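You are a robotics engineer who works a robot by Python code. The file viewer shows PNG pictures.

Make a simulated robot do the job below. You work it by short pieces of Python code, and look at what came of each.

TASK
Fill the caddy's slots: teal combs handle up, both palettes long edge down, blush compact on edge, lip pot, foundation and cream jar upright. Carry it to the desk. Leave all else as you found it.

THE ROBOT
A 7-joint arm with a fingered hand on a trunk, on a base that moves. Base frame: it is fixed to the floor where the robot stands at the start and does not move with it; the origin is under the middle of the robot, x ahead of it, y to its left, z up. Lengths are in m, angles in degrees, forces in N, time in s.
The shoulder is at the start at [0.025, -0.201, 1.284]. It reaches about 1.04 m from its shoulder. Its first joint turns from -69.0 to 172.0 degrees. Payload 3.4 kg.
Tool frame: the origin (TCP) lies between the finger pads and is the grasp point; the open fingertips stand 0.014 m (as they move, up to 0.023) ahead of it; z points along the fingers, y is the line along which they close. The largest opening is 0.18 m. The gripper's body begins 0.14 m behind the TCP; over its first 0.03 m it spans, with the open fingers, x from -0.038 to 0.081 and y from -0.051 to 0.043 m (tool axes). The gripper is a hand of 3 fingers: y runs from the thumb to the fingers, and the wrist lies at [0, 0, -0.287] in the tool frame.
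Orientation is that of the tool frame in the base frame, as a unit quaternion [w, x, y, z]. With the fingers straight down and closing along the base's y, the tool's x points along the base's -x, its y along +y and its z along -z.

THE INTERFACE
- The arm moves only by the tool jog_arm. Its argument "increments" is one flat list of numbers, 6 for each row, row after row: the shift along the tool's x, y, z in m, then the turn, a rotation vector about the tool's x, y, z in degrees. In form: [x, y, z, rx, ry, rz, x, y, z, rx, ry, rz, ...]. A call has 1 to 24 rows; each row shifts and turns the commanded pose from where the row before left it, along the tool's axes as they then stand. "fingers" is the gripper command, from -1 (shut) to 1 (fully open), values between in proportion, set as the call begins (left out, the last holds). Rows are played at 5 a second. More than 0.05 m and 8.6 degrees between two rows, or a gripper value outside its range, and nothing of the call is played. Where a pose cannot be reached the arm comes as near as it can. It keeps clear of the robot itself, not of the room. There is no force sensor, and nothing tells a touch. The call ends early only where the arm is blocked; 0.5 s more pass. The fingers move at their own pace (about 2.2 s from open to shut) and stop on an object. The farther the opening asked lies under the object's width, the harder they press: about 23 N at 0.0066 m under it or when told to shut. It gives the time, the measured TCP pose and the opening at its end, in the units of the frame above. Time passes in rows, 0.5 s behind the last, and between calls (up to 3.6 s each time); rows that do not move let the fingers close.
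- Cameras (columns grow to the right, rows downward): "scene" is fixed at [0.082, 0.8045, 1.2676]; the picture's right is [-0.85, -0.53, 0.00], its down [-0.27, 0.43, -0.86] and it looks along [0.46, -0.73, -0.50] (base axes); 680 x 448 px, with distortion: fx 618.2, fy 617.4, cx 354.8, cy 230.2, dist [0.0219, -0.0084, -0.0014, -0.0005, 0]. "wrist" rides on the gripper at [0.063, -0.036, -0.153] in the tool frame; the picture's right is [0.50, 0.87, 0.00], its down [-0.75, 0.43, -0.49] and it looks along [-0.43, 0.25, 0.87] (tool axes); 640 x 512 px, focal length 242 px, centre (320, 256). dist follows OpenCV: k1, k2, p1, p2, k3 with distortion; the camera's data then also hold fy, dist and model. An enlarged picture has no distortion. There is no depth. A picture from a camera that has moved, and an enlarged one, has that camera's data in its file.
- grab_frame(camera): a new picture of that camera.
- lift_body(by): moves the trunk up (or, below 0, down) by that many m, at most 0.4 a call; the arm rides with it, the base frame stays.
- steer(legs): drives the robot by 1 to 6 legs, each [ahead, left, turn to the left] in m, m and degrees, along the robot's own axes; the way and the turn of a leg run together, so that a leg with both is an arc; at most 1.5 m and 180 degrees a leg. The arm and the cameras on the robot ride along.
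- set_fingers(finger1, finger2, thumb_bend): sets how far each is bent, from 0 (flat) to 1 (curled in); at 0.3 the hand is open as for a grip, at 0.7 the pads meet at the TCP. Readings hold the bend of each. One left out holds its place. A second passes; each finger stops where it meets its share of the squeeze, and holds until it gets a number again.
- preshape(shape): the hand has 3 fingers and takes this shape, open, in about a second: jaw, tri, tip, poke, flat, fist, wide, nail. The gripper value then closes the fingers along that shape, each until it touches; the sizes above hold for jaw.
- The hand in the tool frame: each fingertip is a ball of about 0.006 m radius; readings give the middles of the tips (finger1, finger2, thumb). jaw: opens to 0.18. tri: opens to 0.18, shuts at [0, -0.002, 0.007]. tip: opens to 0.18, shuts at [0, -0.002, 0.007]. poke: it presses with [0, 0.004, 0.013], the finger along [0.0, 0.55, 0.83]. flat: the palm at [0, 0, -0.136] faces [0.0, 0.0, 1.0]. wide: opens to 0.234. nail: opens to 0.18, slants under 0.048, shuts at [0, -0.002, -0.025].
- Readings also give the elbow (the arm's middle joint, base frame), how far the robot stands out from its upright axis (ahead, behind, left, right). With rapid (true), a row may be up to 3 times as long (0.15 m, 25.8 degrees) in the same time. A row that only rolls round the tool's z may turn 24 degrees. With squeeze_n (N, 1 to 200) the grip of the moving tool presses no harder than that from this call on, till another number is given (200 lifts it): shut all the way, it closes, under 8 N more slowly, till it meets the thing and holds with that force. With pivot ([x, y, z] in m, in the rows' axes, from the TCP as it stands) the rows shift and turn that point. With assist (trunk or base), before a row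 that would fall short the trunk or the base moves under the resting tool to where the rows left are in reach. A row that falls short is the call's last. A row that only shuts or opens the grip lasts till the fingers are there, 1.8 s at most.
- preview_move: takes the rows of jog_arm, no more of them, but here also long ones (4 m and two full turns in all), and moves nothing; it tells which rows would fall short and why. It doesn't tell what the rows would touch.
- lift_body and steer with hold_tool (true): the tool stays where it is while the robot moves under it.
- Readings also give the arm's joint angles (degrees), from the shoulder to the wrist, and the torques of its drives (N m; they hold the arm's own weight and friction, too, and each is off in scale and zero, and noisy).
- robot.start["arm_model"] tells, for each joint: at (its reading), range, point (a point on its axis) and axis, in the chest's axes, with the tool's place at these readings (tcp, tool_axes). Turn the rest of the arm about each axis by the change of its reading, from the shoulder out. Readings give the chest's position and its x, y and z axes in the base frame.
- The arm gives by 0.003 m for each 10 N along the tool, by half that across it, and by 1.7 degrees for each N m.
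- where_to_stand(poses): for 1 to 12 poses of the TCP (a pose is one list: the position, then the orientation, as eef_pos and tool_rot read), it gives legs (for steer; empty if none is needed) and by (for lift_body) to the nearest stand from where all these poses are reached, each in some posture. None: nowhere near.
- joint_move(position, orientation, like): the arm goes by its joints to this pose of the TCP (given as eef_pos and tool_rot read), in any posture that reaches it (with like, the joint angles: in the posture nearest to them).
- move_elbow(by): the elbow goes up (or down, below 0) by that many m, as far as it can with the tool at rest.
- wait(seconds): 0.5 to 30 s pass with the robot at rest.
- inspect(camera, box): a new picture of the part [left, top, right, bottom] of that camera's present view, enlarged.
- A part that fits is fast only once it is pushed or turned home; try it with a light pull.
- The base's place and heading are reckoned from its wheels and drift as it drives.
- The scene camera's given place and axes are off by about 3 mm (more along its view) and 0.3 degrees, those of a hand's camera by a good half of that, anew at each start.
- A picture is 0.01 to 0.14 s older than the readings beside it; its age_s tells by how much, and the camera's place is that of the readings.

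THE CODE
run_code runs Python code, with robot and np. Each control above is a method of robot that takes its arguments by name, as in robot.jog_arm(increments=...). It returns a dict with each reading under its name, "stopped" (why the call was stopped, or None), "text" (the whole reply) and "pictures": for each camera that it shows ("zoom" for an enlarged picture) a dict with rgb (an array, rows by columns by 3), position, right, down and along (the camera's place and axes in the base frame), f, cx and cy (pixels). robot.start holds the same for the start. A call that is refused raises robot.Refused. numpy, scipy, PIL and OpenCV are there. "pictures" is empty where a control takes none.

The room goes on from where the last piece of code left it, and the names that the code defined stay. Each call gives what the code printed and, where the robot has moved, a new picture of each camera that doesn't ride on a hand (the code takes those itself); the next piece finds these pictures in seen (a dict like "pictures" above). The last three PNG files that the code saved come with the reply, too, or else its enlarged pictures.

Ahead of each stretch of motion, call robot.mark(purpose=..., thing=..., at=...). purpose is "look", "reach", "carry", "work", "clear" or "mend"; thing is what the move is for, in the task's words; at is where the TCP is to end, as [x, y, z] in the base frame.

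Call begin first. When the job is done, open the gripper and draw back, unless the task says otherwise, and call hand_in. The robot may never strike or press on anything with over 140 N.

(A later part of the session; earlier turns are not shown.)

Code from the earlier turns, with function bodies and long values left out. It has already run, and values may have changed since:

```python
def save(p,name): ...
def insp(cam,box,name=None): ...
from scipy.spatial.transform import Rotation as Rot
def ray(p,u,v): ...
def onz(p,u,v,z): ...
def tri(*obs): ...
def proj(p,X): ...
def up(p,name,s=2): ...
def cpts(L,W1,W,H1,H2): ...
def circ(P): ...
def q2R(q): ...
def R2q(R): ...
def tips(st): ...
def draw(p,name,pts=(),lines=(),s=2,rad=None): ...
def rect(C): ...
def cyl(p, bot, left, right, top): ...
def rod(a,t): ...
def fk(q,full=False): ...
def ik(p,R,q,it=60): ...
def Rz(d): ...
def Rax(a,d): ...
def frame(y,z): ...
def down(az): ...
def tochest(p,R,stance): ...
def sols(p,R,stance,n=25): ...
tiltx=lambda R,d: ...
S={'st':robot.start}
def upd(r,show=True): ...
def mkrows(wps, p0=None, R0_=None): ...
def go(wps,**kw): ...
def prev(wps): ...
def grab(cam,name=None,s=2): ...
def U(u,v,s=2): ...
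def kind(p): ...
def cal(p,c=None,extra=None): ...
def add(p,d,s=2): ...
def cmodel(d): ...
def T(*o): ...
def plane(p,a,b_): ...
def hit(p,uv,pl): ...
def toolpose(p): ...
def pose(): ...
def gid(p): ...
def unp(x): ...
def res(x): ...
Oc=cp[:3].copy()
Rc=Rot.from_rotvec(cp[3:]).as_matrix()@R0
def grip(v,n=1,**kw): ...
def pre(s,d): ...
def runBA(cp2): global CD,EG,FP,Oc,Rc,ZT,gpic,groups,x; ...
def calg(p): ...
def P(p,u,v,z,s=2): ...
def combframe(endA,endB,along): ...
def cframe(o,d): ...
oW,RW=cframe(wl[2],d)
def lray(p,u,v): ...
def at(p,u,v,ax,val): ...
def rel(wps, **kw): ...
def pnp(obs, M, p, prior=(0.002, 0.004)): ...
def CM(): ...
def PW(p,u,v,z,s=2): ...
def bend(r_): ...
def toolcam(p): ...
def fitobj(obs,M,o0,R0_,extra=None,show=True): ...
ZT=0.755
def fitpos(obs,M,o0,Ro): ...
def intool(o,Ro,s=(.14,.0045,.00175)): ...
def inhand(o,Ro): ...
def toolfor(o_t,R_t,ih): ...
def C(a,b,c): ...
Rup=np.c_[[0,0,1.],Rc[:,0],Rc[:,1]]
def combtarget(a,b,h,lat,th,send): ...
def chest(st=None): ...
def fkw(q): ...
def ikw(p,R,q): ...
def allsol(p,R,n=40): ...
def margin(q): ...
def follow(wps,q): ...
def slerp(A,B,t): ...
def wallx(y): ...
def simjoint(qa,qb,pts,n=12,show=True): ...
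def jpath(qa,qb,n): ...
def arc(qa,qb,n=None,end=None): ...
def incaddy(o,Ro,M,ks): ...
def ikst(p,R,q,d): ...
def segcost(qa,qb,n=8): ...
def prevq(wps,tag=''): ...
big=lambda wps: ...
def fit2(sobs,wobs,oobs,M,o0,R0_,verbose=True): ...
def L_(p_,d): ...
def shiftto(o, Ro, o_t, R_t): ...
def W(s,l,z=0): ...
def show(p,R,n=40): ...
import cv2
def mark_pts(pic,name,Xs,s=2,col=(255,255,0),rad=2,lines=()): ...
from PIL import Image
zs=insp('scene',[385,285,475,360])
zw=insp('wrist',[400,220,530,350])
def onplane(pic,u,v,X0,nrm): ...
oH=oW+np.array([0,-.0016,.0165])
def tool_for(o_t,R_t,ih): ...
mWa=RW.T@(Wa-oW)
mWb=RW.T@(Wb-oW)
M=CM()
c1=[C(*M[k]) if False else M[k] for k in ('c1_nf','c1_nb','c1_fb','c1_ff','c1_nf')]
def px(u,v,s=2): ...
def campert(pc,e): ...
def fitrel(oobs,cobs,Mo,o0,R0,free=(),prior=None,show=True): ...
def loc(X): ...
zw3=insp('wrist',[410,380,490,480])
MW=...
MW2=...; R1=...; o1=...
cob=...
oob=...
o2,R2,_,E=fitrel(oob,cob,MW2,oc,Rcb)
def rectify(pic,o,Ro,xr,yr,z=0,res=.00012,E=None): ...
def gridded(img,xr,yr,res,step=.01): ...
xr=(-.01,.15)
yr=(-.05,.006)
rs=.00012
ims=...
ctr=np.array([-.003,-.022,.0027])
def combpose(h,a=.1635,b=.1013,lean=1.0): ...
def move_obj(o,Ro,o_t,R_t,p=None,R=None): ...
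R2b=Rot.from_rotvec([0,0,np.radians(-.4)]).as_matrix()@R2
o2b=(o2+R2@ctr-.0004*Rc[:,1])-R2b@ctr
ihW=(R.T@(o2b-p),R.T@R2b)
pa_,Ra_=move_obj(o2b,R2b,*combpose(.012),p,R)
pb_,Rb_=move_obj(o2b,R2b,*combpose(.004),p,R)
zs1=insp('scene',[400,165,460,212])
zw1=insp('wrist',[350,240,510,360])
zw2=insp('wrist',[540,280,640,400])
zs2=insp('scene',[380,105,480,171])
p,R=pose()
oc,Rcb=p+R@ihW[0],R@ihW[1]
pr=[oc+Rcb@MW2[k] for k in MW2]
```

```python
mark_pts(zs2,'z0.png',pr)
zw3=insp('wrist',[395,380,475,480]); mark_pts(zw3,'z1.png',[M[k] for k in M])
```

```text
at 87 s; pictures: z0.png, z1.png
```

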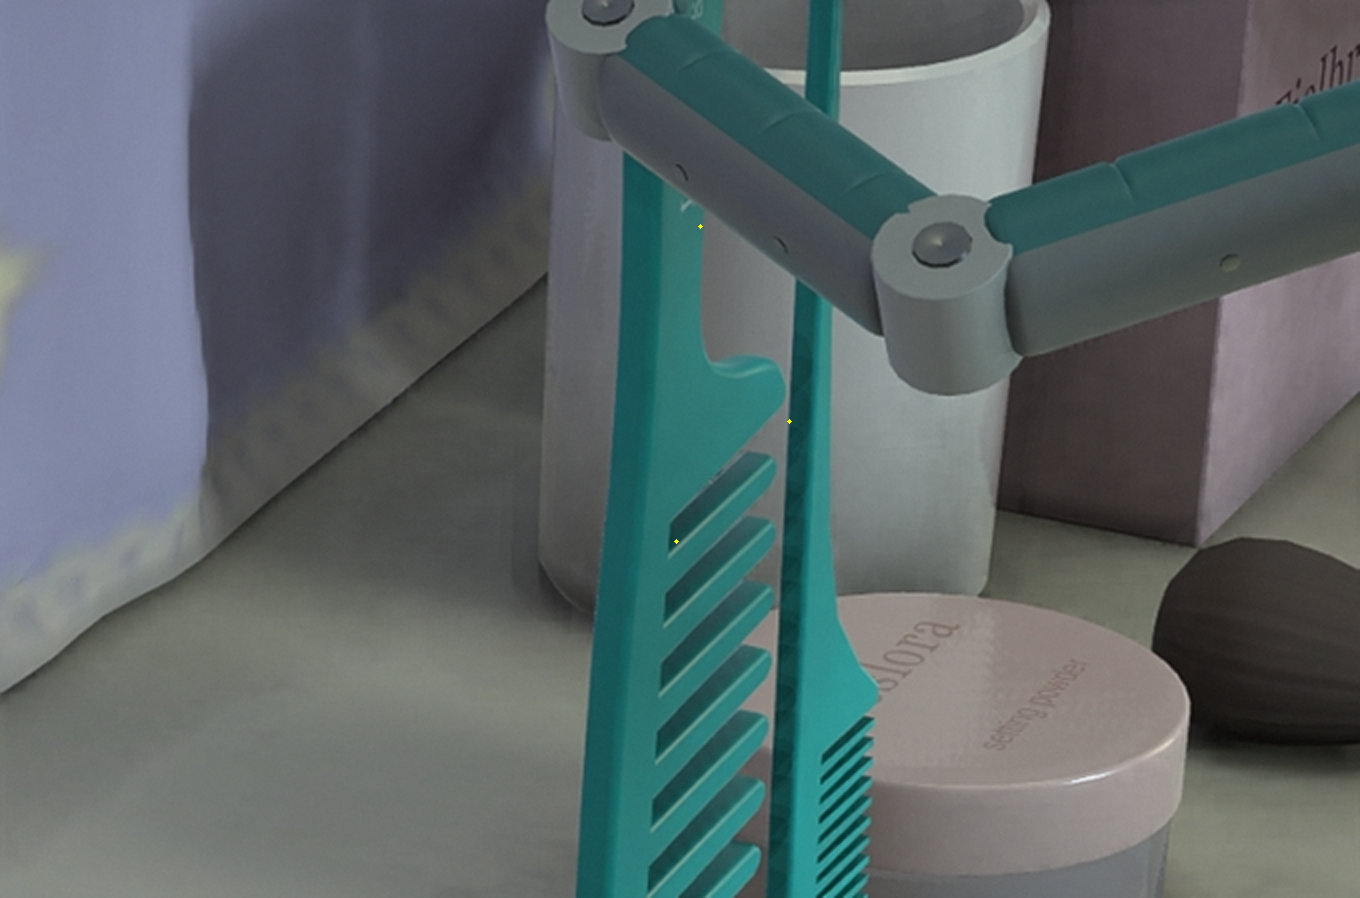

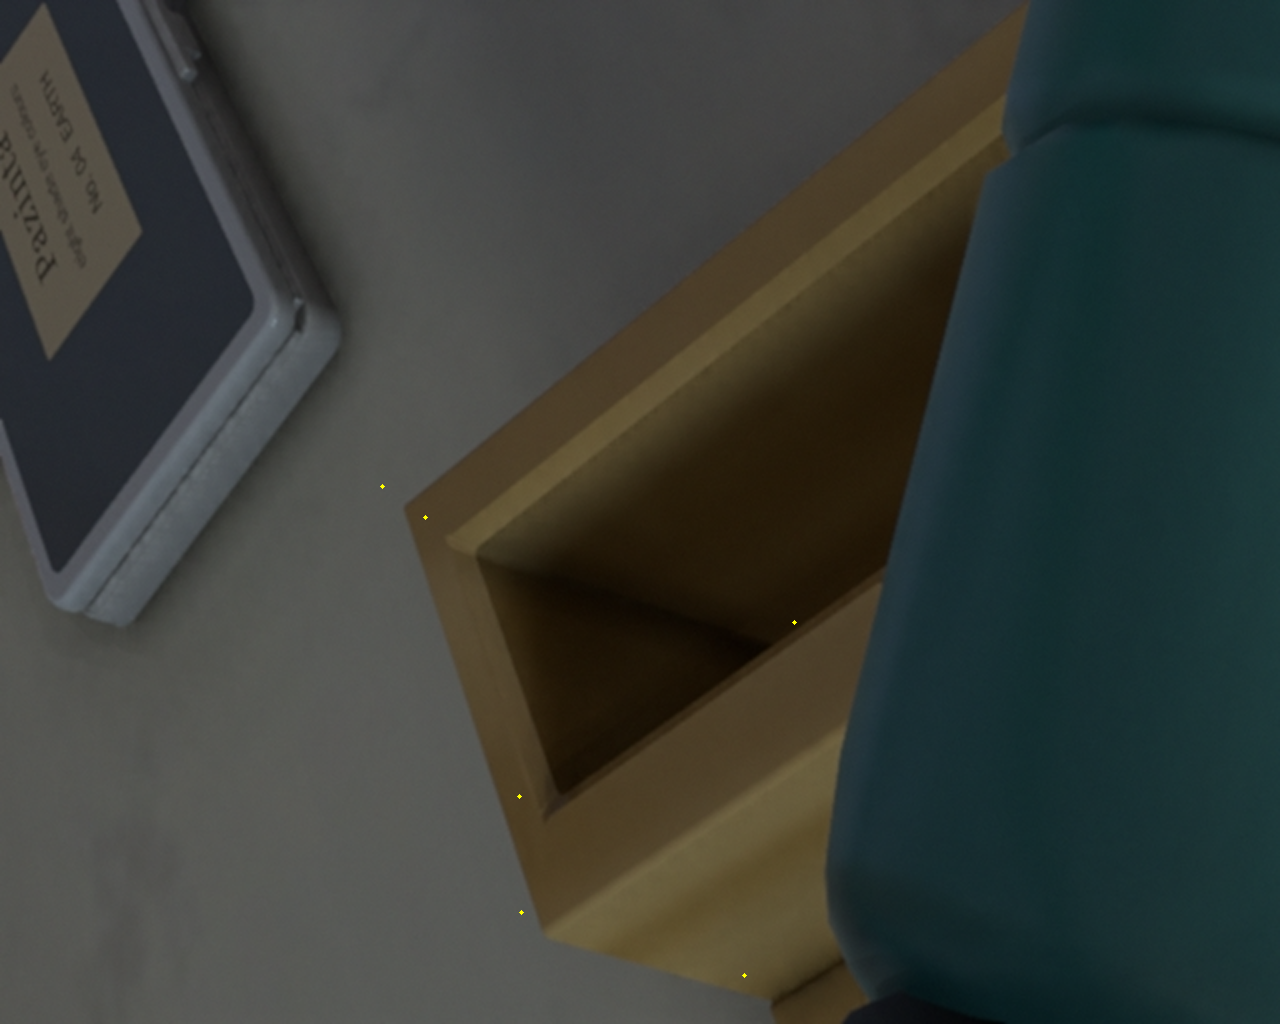

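```python
MW3=dict(MW2); MW3['L']=np.array([.130,-.0318,.0004]); MW3['Wb']=np.array([.0035,-.0305,.0004]); MW3['T2']=np.array([.0035,.0005,.0004])
cob=[(zw2,{'c1_ff':(855,406),'c2_nb':(847,255),'c2_nf':(954,324)}),(zw3,{'nb2':(404,508),'bk_nb':(446,540),'bk_nf':(545,819),'nm2':(546,935),'nm1':(771,1001)}),
     (zs1,{'c1_nb':(439,769),'c1_nf':(553,799),'c1_ff':(812,533),'c2_nf':(849,484),'c2_ff':(987,340),'fm2':(1185,346),'bk_fb':(299,813),'bk_ff':(570,880),'fm1':(1163,627)})]
oob=[(zs1,{'Wb':(621,574),'T2':(752,424)}),(zs2,{'Wa':(672,521),'L':(691,203),'T1':(783,404)}),(zw1,{'Wa':(779,598),'L':(432,441),'T1':(1023,301)})]
o3,R3,_,E=fitrel(oob,cob,MW3,oc,Rcb)
def report(o,Ro):
    for nm,X in (('end spine',[-.003,-.0455,.0027]),('end teeth',[-.003,.0015,.0027]),('mid spine',[.055,-.0455,.0027]),('mid teeth',[.055,.0015,.0027]),('grip',[.192,-.033,.0027])):
        print(nm,np.round(loc(o+Ro@np.array(X))*1000,1))
    print(Rc.T@Ro)
report(o3,R3)
ims=[rectify(zs,o1+R1@np.array([-.0012,0,0]),R1,xr,yr,.0004),np.maximum(rectify(zs1,o3,R3,xr,yr,.0004,E=E),rectify(zs2,o3,R3,xr,yr,.0004,E=E)),np.clip(rectify(zw1,o3,R3,xr,yr,.0004,E=E)*1.5,0,255).astype(np.uint8)]
Image.fromarray(np.vstack([gridded(i,xr,yr,rs) for i in ims])).save('z0.png')
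```

```text
s Wb [-0.25 -0.18]
s T2 [ 0.34 -0.13]
s Wa [-0.03  0.45]
s L [ 0.26 -0.01]
s T1 [-0.17  0.01]
w Wa [-0.23  0.39]
w L [ 0.28 -0.47]
w T1 [-0.18 -0.02]
w c1_ff [-0.44  0.26]
w c2_nb [ 0.44 -0.03]
w c2_nf [ 0.01 -0.36]
w nb2 [ 0.04 -0.09]
w bk_nb [ 0.23 -0.13]
w bk_nf [-0.1   0.16]
w nm2 [-0.02  0.22]
w nm1 [-0.13 -0.05]
s c1_nb [0.36 0.1 ]
s c1_nf [-0.22 -0.23]
s c1_ff [-0.14 -0.12]
s c2_nf [-0.08 -0.02]
s c2_ff [0.14 0.09]
s fm2 [ 0.16 -0.1 ]
s bk_fb [-0.37 -0.02]
s bk_ff [0.2 0.1]
s fm1 [-0.19  0.08]
cam corr [ 0.006 -0.203 -0.312  0.31  -0.737 -0.479] [ 1.147 -0.633  2.055  1.449 -2.033  1.077]
end spine [141.6 102.3  63.3]
end teeth [188.6 103.   64.3]
mid spine [140.4 102.2 121.3]
mid teeth [187.4 102.9 122.3]
grip [150.  101.9 258.5]
[[-0.021  1.    -0.015]
 [-0.003  0.015  1.   ]
 [ 1.     0.021  0.003]]
at 87 s; pictures: z0.png
```

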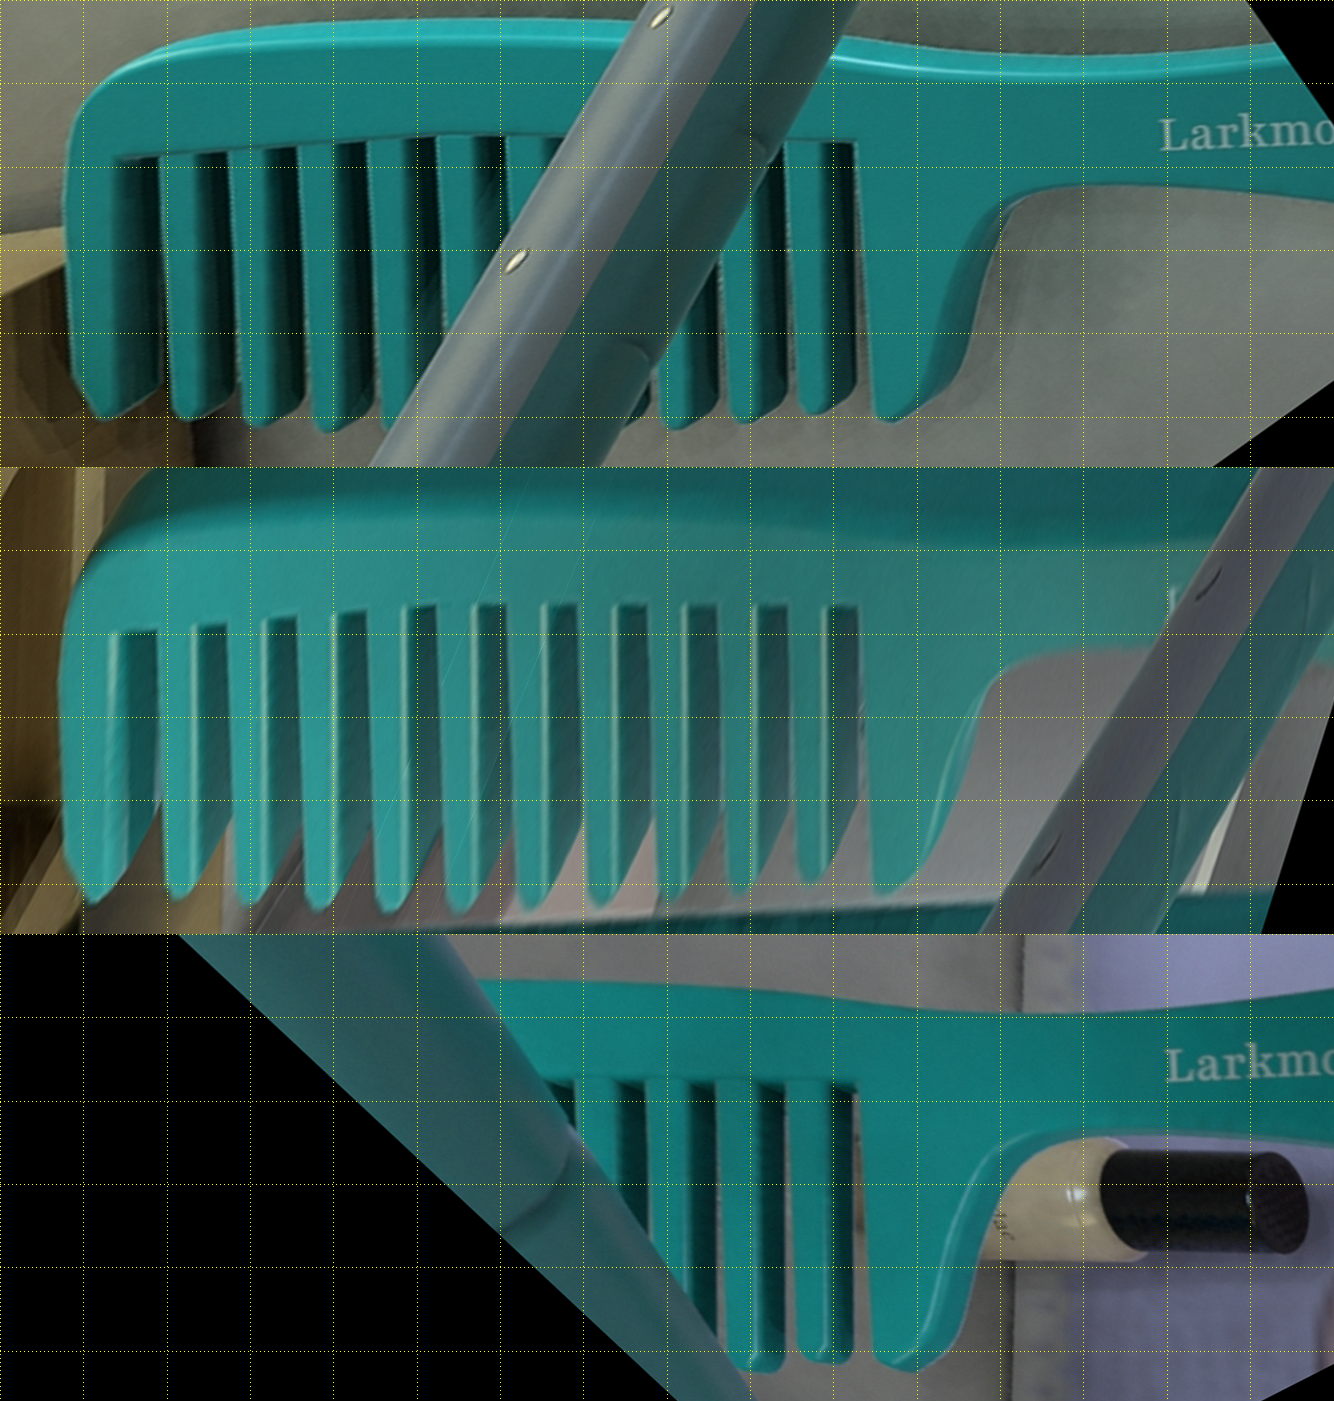

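```python
rel([(Rc@np.array([-.0017,-.0006,-.001]),None,.005),(Rc@np.array([-.0016,-.0006,-.019]),None,.005)])
zs1=insp('scene',[400,165,460,212]); zw1=insp('wrist',[350,240,510,360])
p,R=pose(); print(p,S['st']['fingertips'])
mark_pts(zs1,'z0.png',[],lines=[c1]); mark_pts(zw1,'z1.png',[])
```

```text
t 88.2 stop None pos [0.4692, 0.0063, 0.9978] w 0.0303 bend [0.69, 0.68, 0.48] q [32.3, 65.5, -83.4, 118.4, -60.6, -66.5, -58.8]
  err mm [-0.581  1.359  1.477] deg [ 0.068 -0.     0.067]
[0.47  0.006 0.998] [[0.0184, 0.0113, -0.0255], [-0.0206, 0.0106, -0.0246], [-0.0001, -0.0183, -0.0273]]
at 88 s; pictures: scene, z0.png, z1.png
```

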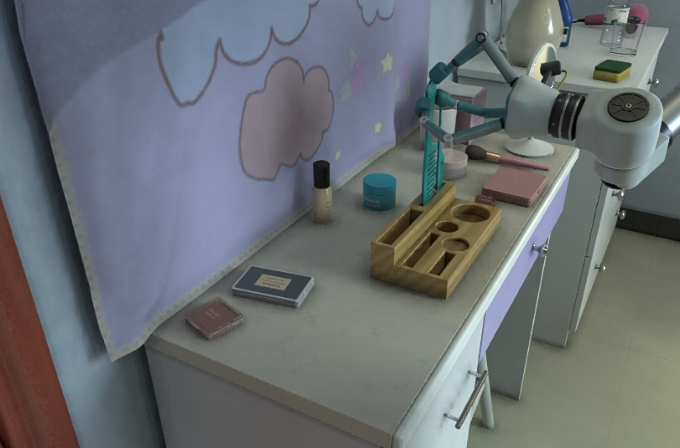

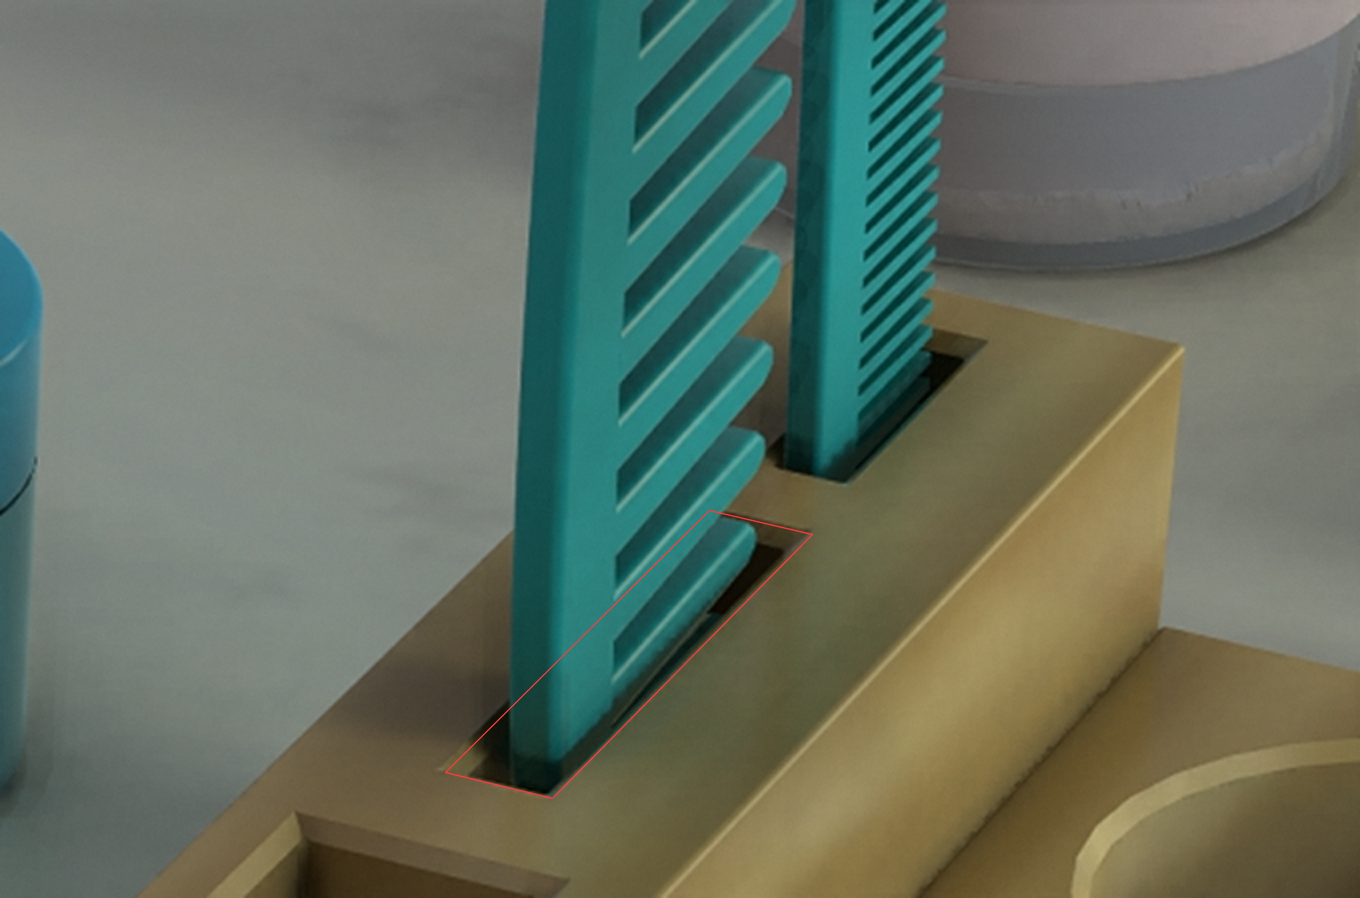

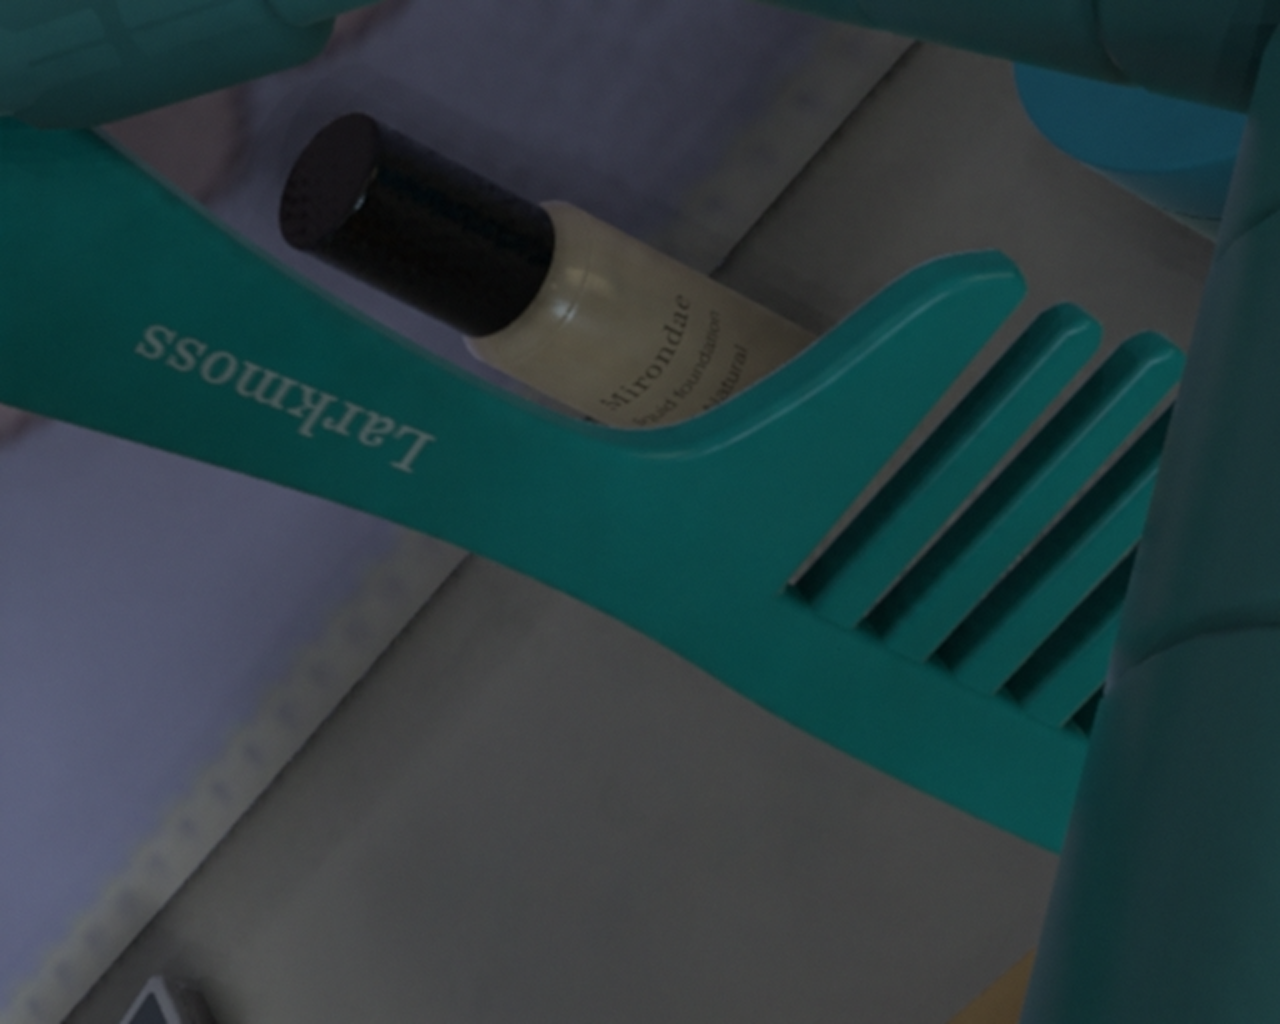

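```python
rel([(Rc@np.array([-.0003,0,-.030]),None,.01),(Rc@np.array([-.0003,0,-.038]),None,.005)])
zs1=insp('scene',[380,85,500,215]); pw=grab('wrist','w0.png'); zw1=insp('wrist',[350,240,510,360])
p,R=pose(); print(p,S['st']['fingertips'])
mark_pts(zs1,'z0.png',[],lines=[c1]); mark_pts(zw1,'z1.png',[])
```

```text
t 89.8 stop None pos [0.4705, 0.0053, 0.9587] w 0.0302 bend [0.69, 0.69, 0.48] q [30.3, 62.8, -84.0, 112.5, -64.3, -66.5, -54.8]
  err mm [ 0.374 -1.867 -0.845] deg [ 0.034 -0.006  0.042]
[0.47  0.005 0.959] [[0.0203, 0.011, -0.0249], [-0.0205, 0.0114, -0.0254], [-0.0001, -0.0183, -0.0273]]
at 90 s; pictures: scene, w0.png, z0.png, z1.png
```

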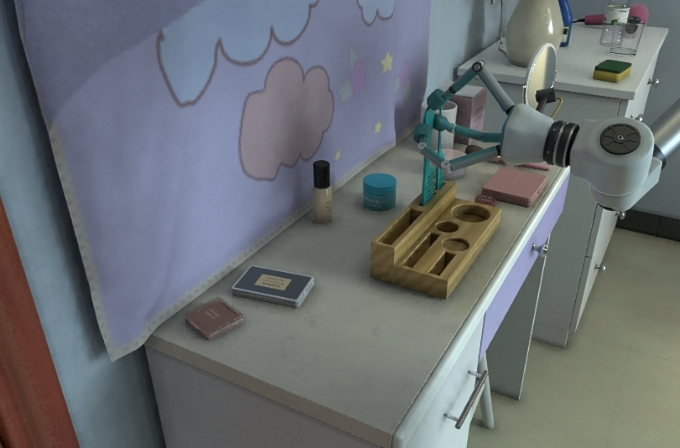

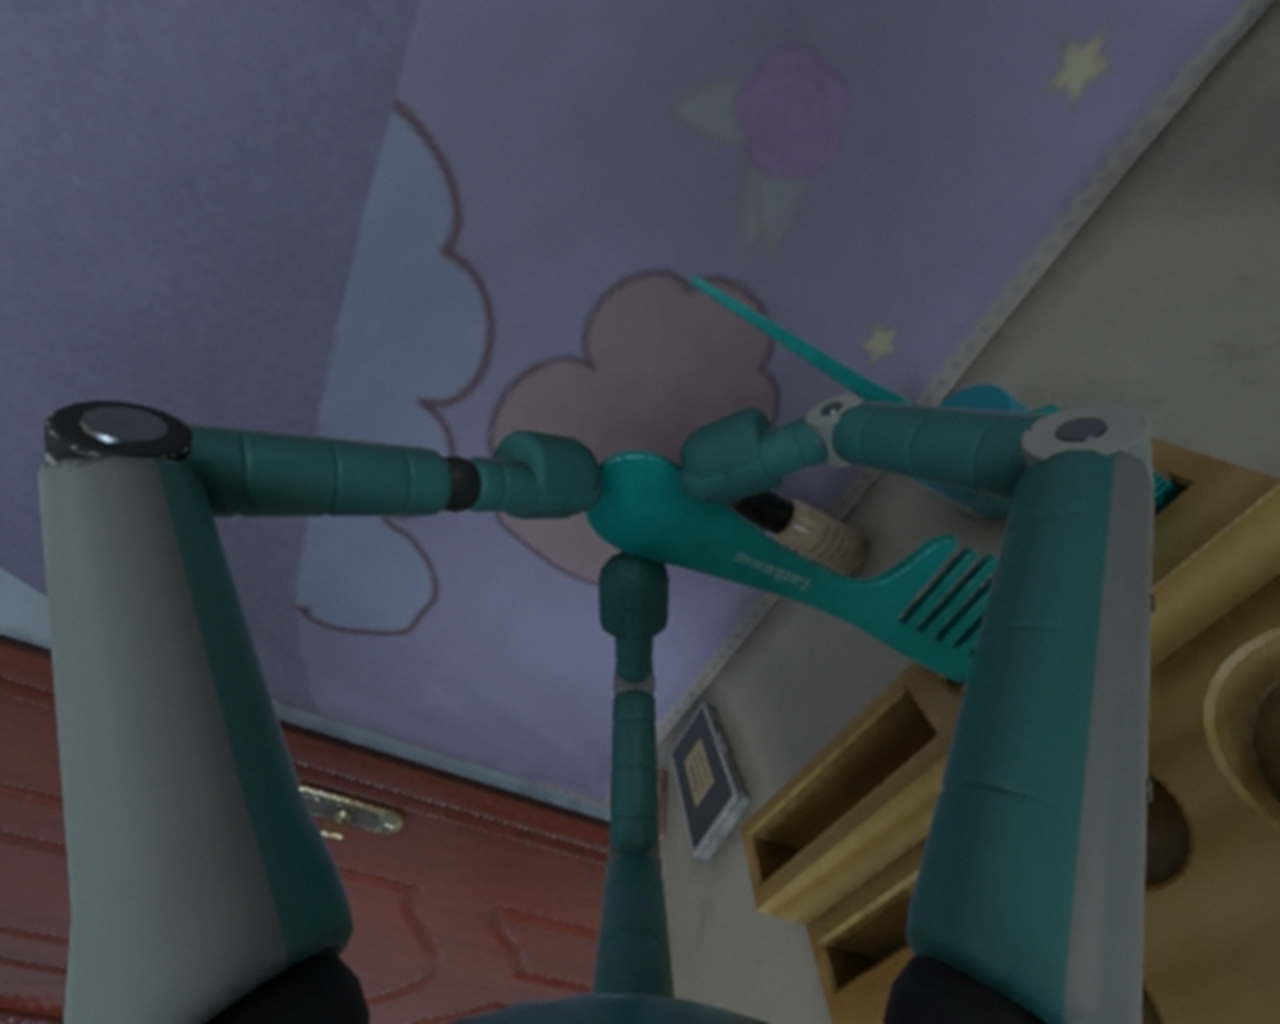

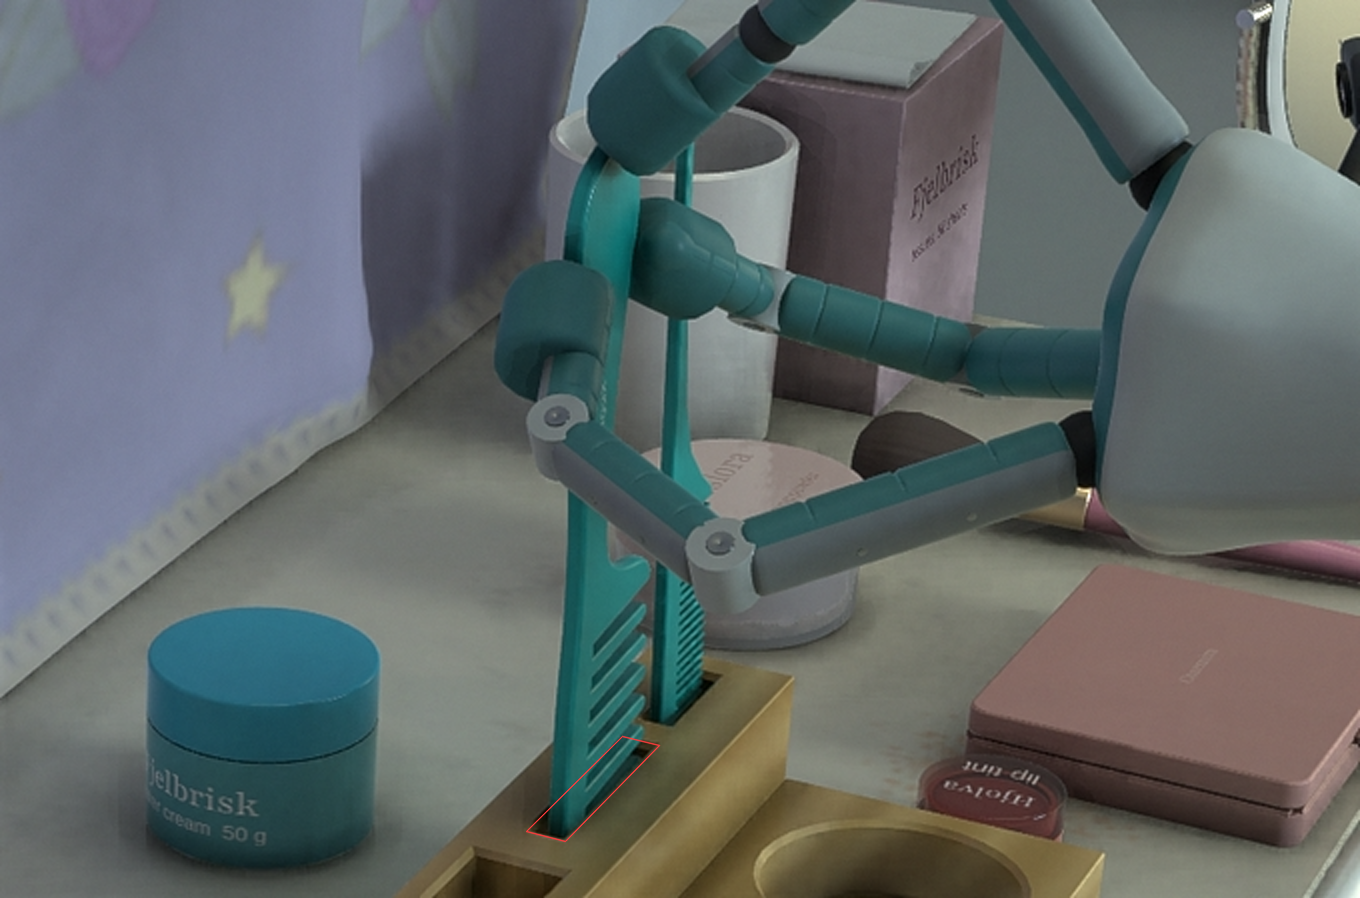

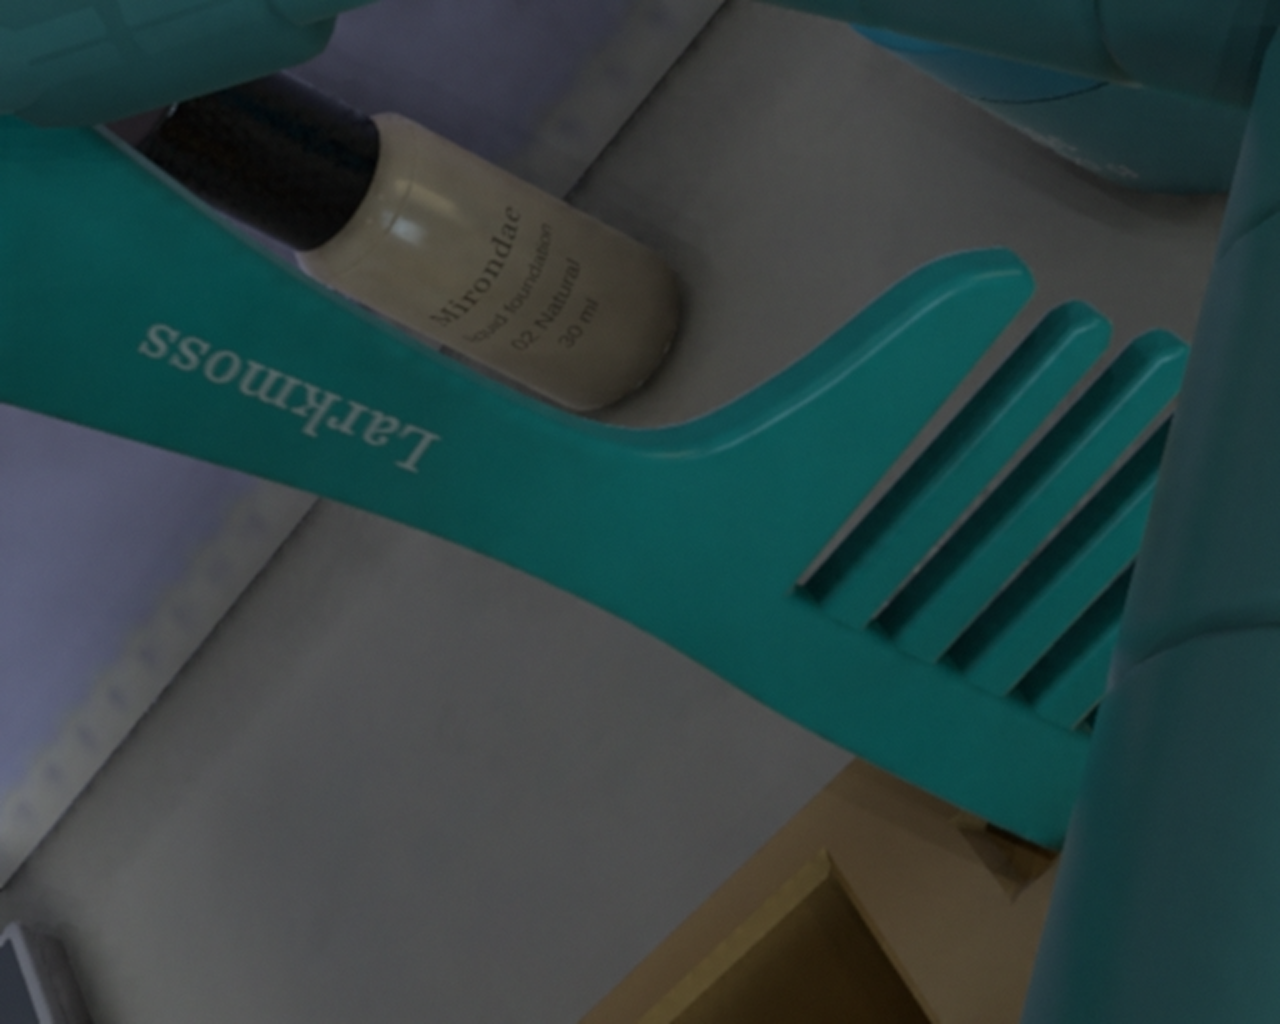

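```python
p,R=pose()
robot.mark(purpose='clear',thing='teal wide comb',at=[float(x) for x in p-.07*R[:,2]])
grip(-0.48)
zs1=insp('scene',[380,85,500,215],'z0.png'); pw=grab('wrist','w0.png')
zp=insp('scene',[460,150,570,222],'z1.png')
```

```text
t 90.9 stop None pos [0.4705, 0.0051, 0.9587] w 0.0466 bend [0.64, 0.64, 0.48] q [30.3, 62.8, -84.0, 112.5, -64.3, -66.4, -54.8]
  tips [[0.0257, 0.0154, -0.0248], [-0.0261, 0.0149, -0.0253], [-0.0003, -0.0298, -0.025]]
at 91 s; pictures: scene, z0.png, w0.png, z1.png
```

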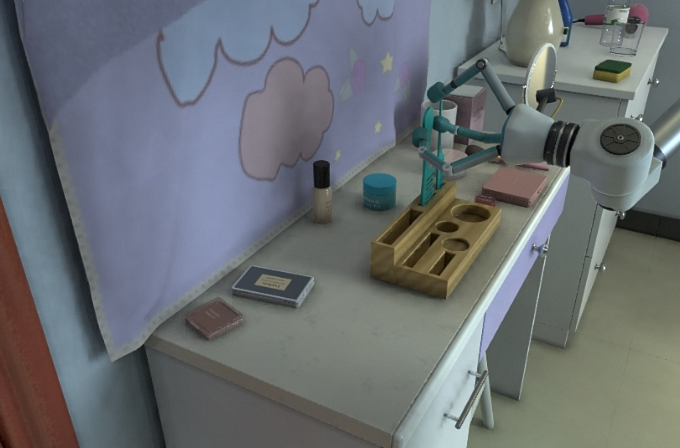

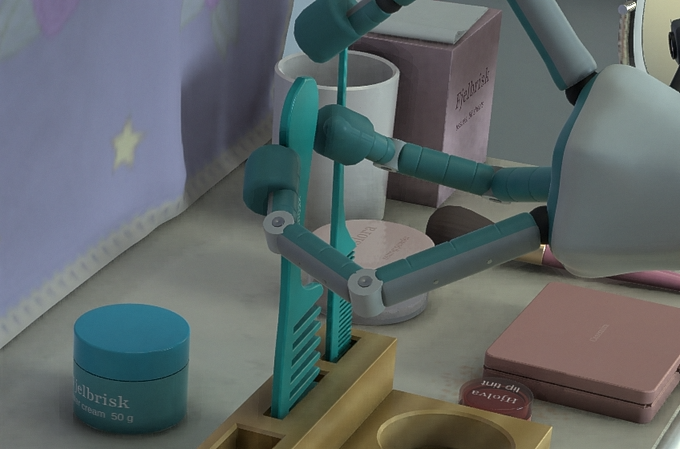

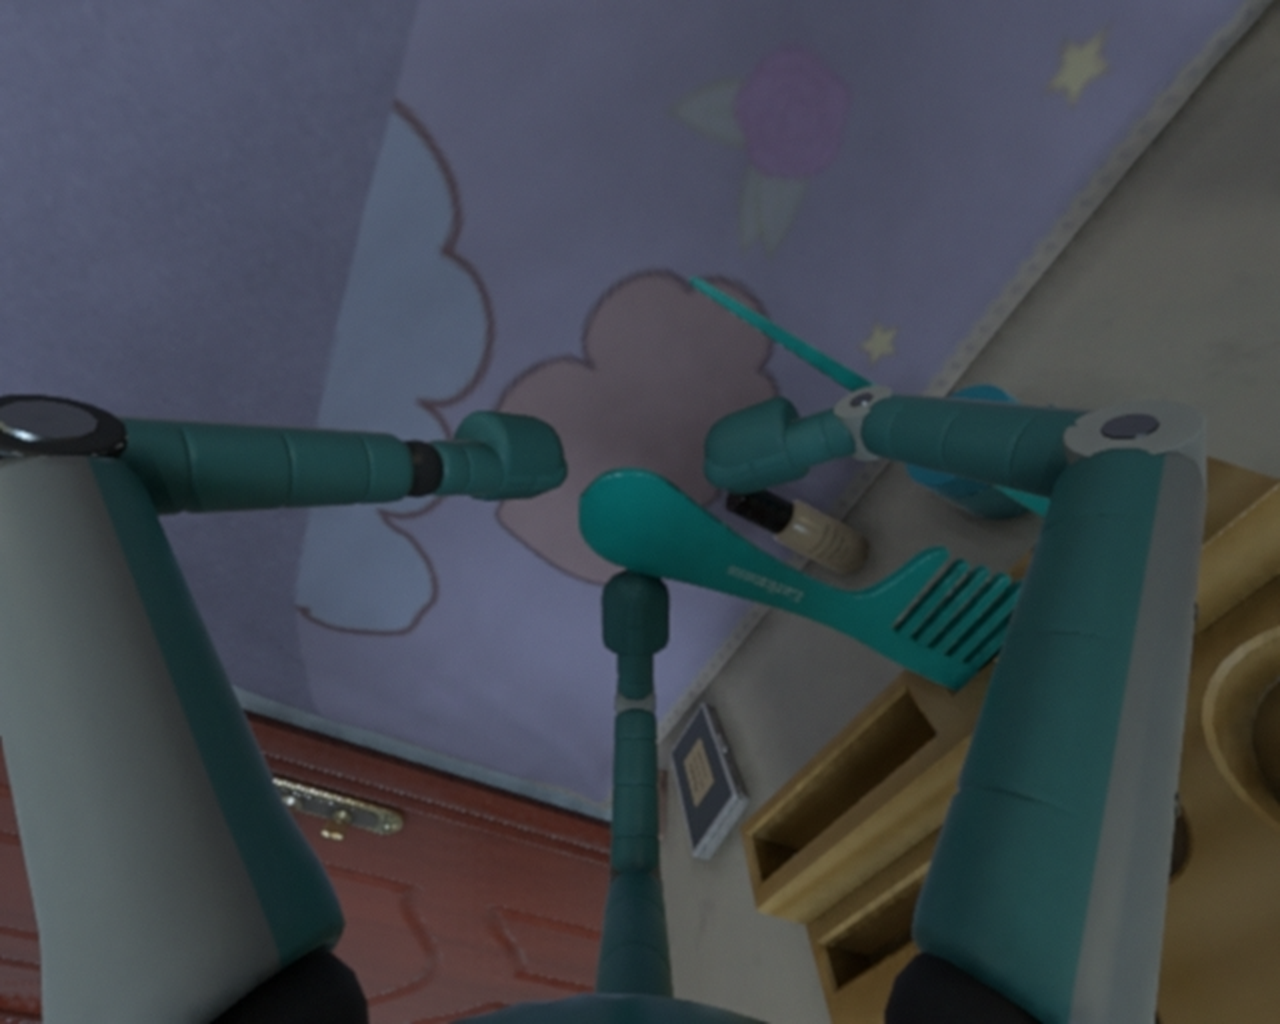

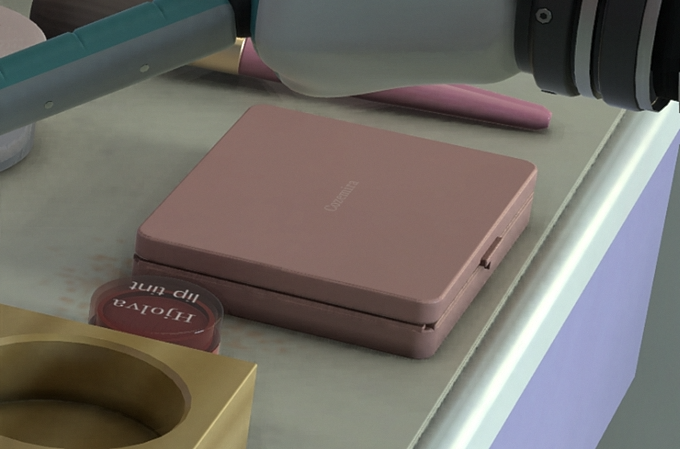

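```python
ANG=np.radians([30,150,270])
def handpts(rs=None,nail=False):
    """spheres (x,y,z,rad) in the tool frame"""
    out=[]
    for a,r_ in zip(ANG,rs):
        e=np.array([np.cos(a),np.sin(a),0]); z=np.array([0,0,1.])
        if nail: J=[(.033,-.14),(.088,-.088),(.068,-.038),(.03,-.025)]
        else: J=[(.033,-.14),(.052+.4*r_,-.078),(.026+.78*r_,-.029),(r_,.007)]
        for (A,B),rad in zip(zip(J[:-1],J[1:]),(.010,.008,.007)):
            for t in np.linspace(0,1,6):
                rr,zz=np.array(A)*(1-t)+np.array(B)*t; out.append([*(rr*e+zz*z),rad])
    for zz,rad in ((-.16,.045),(-.2,.04),(-.24,.045),(-.287,.07)): out.append([0,0,zz,rad])
    out.append([.068,-.039,-.16,.022]); out.append([.045,-.026,-.175,.015])
    return np.array(out)
def segd(X,A,B):
    d=B-A; t=np.clip((X-A)@d/(d@d),0,1); return np.linalg.norm(X-A-t[:,None]*d,axis=1)
def boxd(X,lo,hi):
    L=(X-Oc)@Rc; e=np.maximum(np.maximum(np.array(lo)-L,L-np.array(hi)),0); return np.linalg.norm(e,axis=1)
def cyld(X,c,r_,z1,z0=.755):
    h=np.maximum(np.linalg.norm(X[:,:2]-np.array(c),axis=1)-r_,0); v=np.maximum(np.maximum(X[:,2]-z1,z0-X[:,2]),0); return np.hypot(h,v)
OBS={'front':lambda X:boxd(X,[0,0,0],[.2425,.0814,.0315]),'back':lambda X:boxd(X,[0,.0814,0],[.2425,.119,.0597]),
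 'tail':lambda X:np.minimum(segd(X,np.array([.452,-.053,.82]),np.array([.456,-.058,.977]))-.003,boxd(X,[.2,.099,.05],[.235,.104,.11])),
 'wide':lambda X:np.minimum(boxd(X,[.132,.098,.05],[.187,.105,.115]),boxd(X,[.112,.096,.115],[.165,.107,.22])),
 'wall':lambda X:np.array([wallx(y) for y in X[:,1]])-X[:,0],
 'table':lambda X:np.where(X[:,0]>.27,X[:,2]-ZT,np.hypot(.27-X[:,0],np.maximum(X[:,2]-ZT,0))),
 'lip':lambda X:cyld(X,(.401,-.141),.019,.775),'found':lambda X:cyld(X,(.619,.0465),.0165,.862),'cream':lambda X:cyld(X,(.566,-.055),.03,.805),
 'powder':lambda X:cyld(X,(.521,-.249),.038,.795),'mirror':lambda X:cyld(X,(.39,-.45),.07,1.05),'cup':lambda X:cyld(X,(.60,-.36),.042,.87)}
def clear(path,H,start=None,skip=(),sub=3,show=True):
    if start is None: start=pose()
    ps_=[start]+[(w[0],w[1]) for w in path]; res={}
    for i in range(len(ps_)-1):
        n_=max(sub,int(np.linalg.norm(ps_[i+1][0]-ps_[i][0])/.008))
        for t in np.linspace(0,1,n_+1)[1:]:
            pp=ps_[i][0]*(1-t)+ps_[i+1][0]*t; RR=slerp(ps_[i][1],ps_[i+1][1],t)
            X=pp+H[:,:3]@RR.T
            for k,f_ in OBS.items():
                if k in skip: continue
                d=(f_(X)-H[:,3]); j=d.argmin()
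                if k not in res or d[j]<res[k][0]: res[k]=(d[j],i,j)
    if show: print({k:(round(v[0]*1000),v[1],int(v[2])) for k,v in res.items() if v[0]<.06})
    return res
pk=np.array([.381,-.238,ZT]); azk=-88
uk=np.array([np.cos(np.radians(azk)),np.sin(np.radians(azk)),0]); vk=np.array([-uk[1],uk[0],0]) # vk toward the hinge
print(vk)
Rk=down(182)
pkg=pk+vk*(.045+.0055-.0065); pkg[2]=.80
show(pkg,Rk)
qn=np.array(S['st']['joint angles']); p,R=pose()
pw1=p-.06*R[:,2]; print(ikw(pw1,R,qn))
```

```text
[0.999 0.035 0.   ]
[ 58.  65. -72.  70. -99.  74.   2.] 41
[ 57.  65. -71.  70. -99.  75.   2.] 40
[  51.   64.  -61.   70. -103.   78.    1.] 37
[  35.   58.  -31.   71. -118.   88.   -2.] 27
[  28.   50.  -12.   73. -131.   96.   -7.] 19
[  72.   68.  -94.   93.   81.  -69. -154.] 18
[  94.   -3.  129.   71. -109.  -54.  118.] 18
[  90.   -6.  121.   70. -101.  -60.  116.] 17
[100.  -1. 132.  93.  81.  48. -88.] 15
[  96.   -2.  132.   71. -112.  -53.  118.] 15
[ 84.  -8. 111.  70. -91. -67. 116.] 15
[ 81.  -9. 106.  70. -87. -70. 116.] 14
(array([ 25.638,  66.41 , -86.251, 117.996, -68.659, -71.689, -54.314]), 0)
at 91 s; pictures: none, as the robot has not moved
```

```python
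Hn=handpts([.03]*3,nail=True)
qa=ikw(pw1,R,qn)[0]
for q_ in ([57,65,-71,70,-99,75,2],[65,65,-85,70,-92,70,3],[72,68,-94,93,81,-69,-154]):
    qb=ikw(pkg+[0,0,.04],Rk,np.array(q_,float))[0]; print(qb)
    A=arc(qa,qb,end=(pkg+[0,0,.04],Rk))
    for w in A: print(w[0],w[1][:,2],w[1][:,1])
    path=[(pw1,R,.02,8)]+A+[(pkg,Rk,.02,8)]
    clear(path[1:],Hn,start=(pw1,R)); prevq(path)
```

```text
[ 60.374  67.333 -69.757  73.186 -98.894  78.84    2.889]
[0.421 0.017 0.955] [ 0.997  0.074 -0.004] [-0.006  0.026 -1.   ]
[0.44  0.04  0.945] [ 0.98   0.195 -0.037] [-0.043  0.022 -0.999]
[0.456 0.059 0.93 ] [ 0.948  0.305 -0.092] [-0.097  0.002 -0.995]
[0.47  0.071 0.912] [ 0.903  0.395 -0.168] [-0.168 -0.036 -0.985]
[0.48  0.074 0.891] [ 0.849  0.459 -0.263] [-0.251 -0.088 -0.964]
[0.489 0.068 0.869] [ 0.788  0.493 -0.369] [-0.341 -0.148 -0.928]
[0.495 0.053 0.848] [ 0.724  0.497 -0.478] [-0.436 -0.208 -0.876]
[0.498 0.03  0.83 ] [ 0.658  0.476 -0.584] [-0.529 -0.259 -0.808]
[0.499 0.002 0.816] [ 0.59   0.435 -0.68 ] [-0.619 -0.297 -0.727]
[ 0.497 -0.03   0.806] [ 0.52   0.38  -0.765] [-0.704 -0.317 -0.636]
[ 0.493 -0.063  0.801] [ 0.448  0.318 -0.836] [-0.78  -0.318 -0.539]
[ 0.486 -0.098  0.799] [ 0.373  0.252 -0.893] [-0.847 -0.3   -0.438]
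[ 0.476 -0.132  0.802] [ 0.294  0.187 -0.937] [-0.903 -0.265 -0.337]
[ 0.464 -0.164  0.809] [ 0.213  0.125 -0.969] [-0.948 -0.215 -0.236]
[ 0.45  -0.195  0.819] [ 0.13   0.069 -0.989] [-0.979 -0.151 -0.139]
[ 0.434 -0.223  0.832] [ 0.044  0.021 -0.999] [-0.996 -0.076 -0.045]
[ 0.425 -0.236  0.84 ] [ 0.  0. -1.] [-0.999 -0.035 -0.   ]
{'front': (22, 9, 29), 'back': (-7, 10, 35), 'tail': (-10, 7, 5), 'wide': (-10, 6, 40), 'table': (44, 9, 11), 'lip': (51, 13, 35), 'cream': (38, 10, 53), 'powder': (31, 17, 51), 'mirror': (56, 17, 5)}
 23 rows: every row is in reach
[ 69.962  68.104 -83.922  73.081 -93.902  74.878   3.316]
[0.421 0.017 0.954] [ 0.997  0.077 -0.008] [-0.01   0.025 -1.   ]
[0.441 0.041 0.94 ] [ 0.978  0.203 -0.05 ] [-0.055  0.02  -0.998]
[0.457 0.059 0.923] [ 0.942  0.315 -0.114] [-0.119 -0.003 -0.993]
[0.47  0.07  0.901] [ 0.893  0.404 -0.2  ] [-0.2   -0.044 -0.979]
[0.48  0.071 0.878] [ 0.832  0.464 -0.304] [-0.292 -0.1   -0.951]
[0.487 0.062 0.855] [ 0.765  0.491 -0.417] [-0.39  -0.161 -0.907]
[0.492 0.043 0.834] [ 0.694  0.487 -0.53 ] [-0.49  -0.219 -0.844]
[0.494 0.017 0.817] [ 0.621  0.457 -0.637] [-0.587 -0.267 -0.764]
[ 0.493 -0.014  0.804] [ 0.546  0.408 -0.732] [-0.678 -0.298 -0.672]
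[ 0.49  -0.049  0.797] [ 0.468  0.347 -0.813] [-0.761 -0.308 -0.57 ]
[ 0.484 -0.085  0.795] [ 0.389  0.279 -0.878] [-0.834 -0.299 -0.464]
[ 0.475 -0.121  0.797] [ 0.307  0.209 -0.929] [-0.895 -0.269 -0.356]
[ 0.464 -0.157  0.805] [ 0.222  0.141 -0.965] [-0.943 -0.22  -0.249]
[ 0.45  -0.191  0.816] [ 0.135  0.079 -0.988] [-0.977 -0.156 -0.145]
[ 0.434 -0.222  0.831] [ 0.045  0.024 -0.999] [-0.996 -0.078 -0.047]
[ 0.425 -0.236  0.84 ] [ 0.  0. -1.] [-0.999 -0.035 -0.   ]
{'front': (18, 9, 32), 'back': (-8, 8, 9), 'tail': (-10, 8, 37), 'wide': (-10, 5, 41), 'table': (38, 9, 11), 'lip': (47, 12, 35), 'cream': (38, 10, 53), 'powder': (31, 16, 51), 'mirror': (56, 16, 5)}
 22 rows: every row is in reach
[  74.968   69.965  -92.735   96.239   82.071  -73.094 -154.167]
[ 0.422 -0.012  0.951] [ 0.999 -0.031 -0.029] [-0.03  -0.013 -0.999]
[ 0.444 -0.045  0.936] [ 0.988 -0.117 -0.099] [-0.109 -0.074 -0.991]
[ 0.462 -0.079  0.922] [ 0.965 -0.201 -0.171] [-0.198 -0.124 -0.972]
[ 0.477 -0.114  0.908] [ 0.928 -0.283 -0.244] [-0.296 -0.16  -0.942]
[ 0.487 -0.148  0.894] [ 0.878 -0.358 -0.318] [-0.399 -0.18  -0.899]
[ 0.494 -0.182  0.881] [ 0.815 -0.426 -0.394] [-0.504 -0.184 -0.844]
[ 0.496 -0.213  0.868] [ 0.739 -0.481 -0.471] [-0.606 -0.173 -0.776]
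[ 0.495 -0.241  0.857] [ 0.653 -0.521 -0.549] [-0.703 -0.147 -0.696]
[ 0.489 -0.265  0.846] [ 0.559 -0.541 -0.628] [-0.788 -0.112 -0.605]
[ 0.481 -0.283  0.836] [ 0.46  -0.539 -0.706] [-0.86  -0.071 -0.506]
[ 0.471 -0.294  0.828] [ 0.361 -0.512 -0.78 ] [-0.915 -0.032 -0.403]
[ 0.459 -0.298  0.822] [ 0.267 -0.459 -0.847] [-0.954 -0.001 -0.3  ]
[ 0.449 -0.295  0.82 ] [ 0.183 -0.384 -0.905] [-0.979  0.017 -0.205]
[ 0.439 -0.284  0.82 ] [ 0.112 -0.289 -0.951] [-0.992  0.019 -0.122]
[ 0.432 -0.268  0.825] [ 0.056 -0.179 -0.982] [-0.998  0.006 -0.058]
[ 0.427 -0.248  0.834] [ 0.015 -0.061 -0.998] [-1.    -0.019 -0.014]
[ 0.425 -0.236  0.84 ] [ 0. -0. -1.] [-0.999 -0.035 -0.   ]
{'front': (48, 6, 23), 'back': (24, 6, 23), 'tail': (-7, 4, 29), 'wide': (6, 3, 29), 'table': (53, 10, 29), 'lip': (53, 8, 23), 'powder': (31, 17, 51), 'mirror': (39, 12, 11)}
 23 rows: every row is in reach
at 91 s; pictures: scene
```

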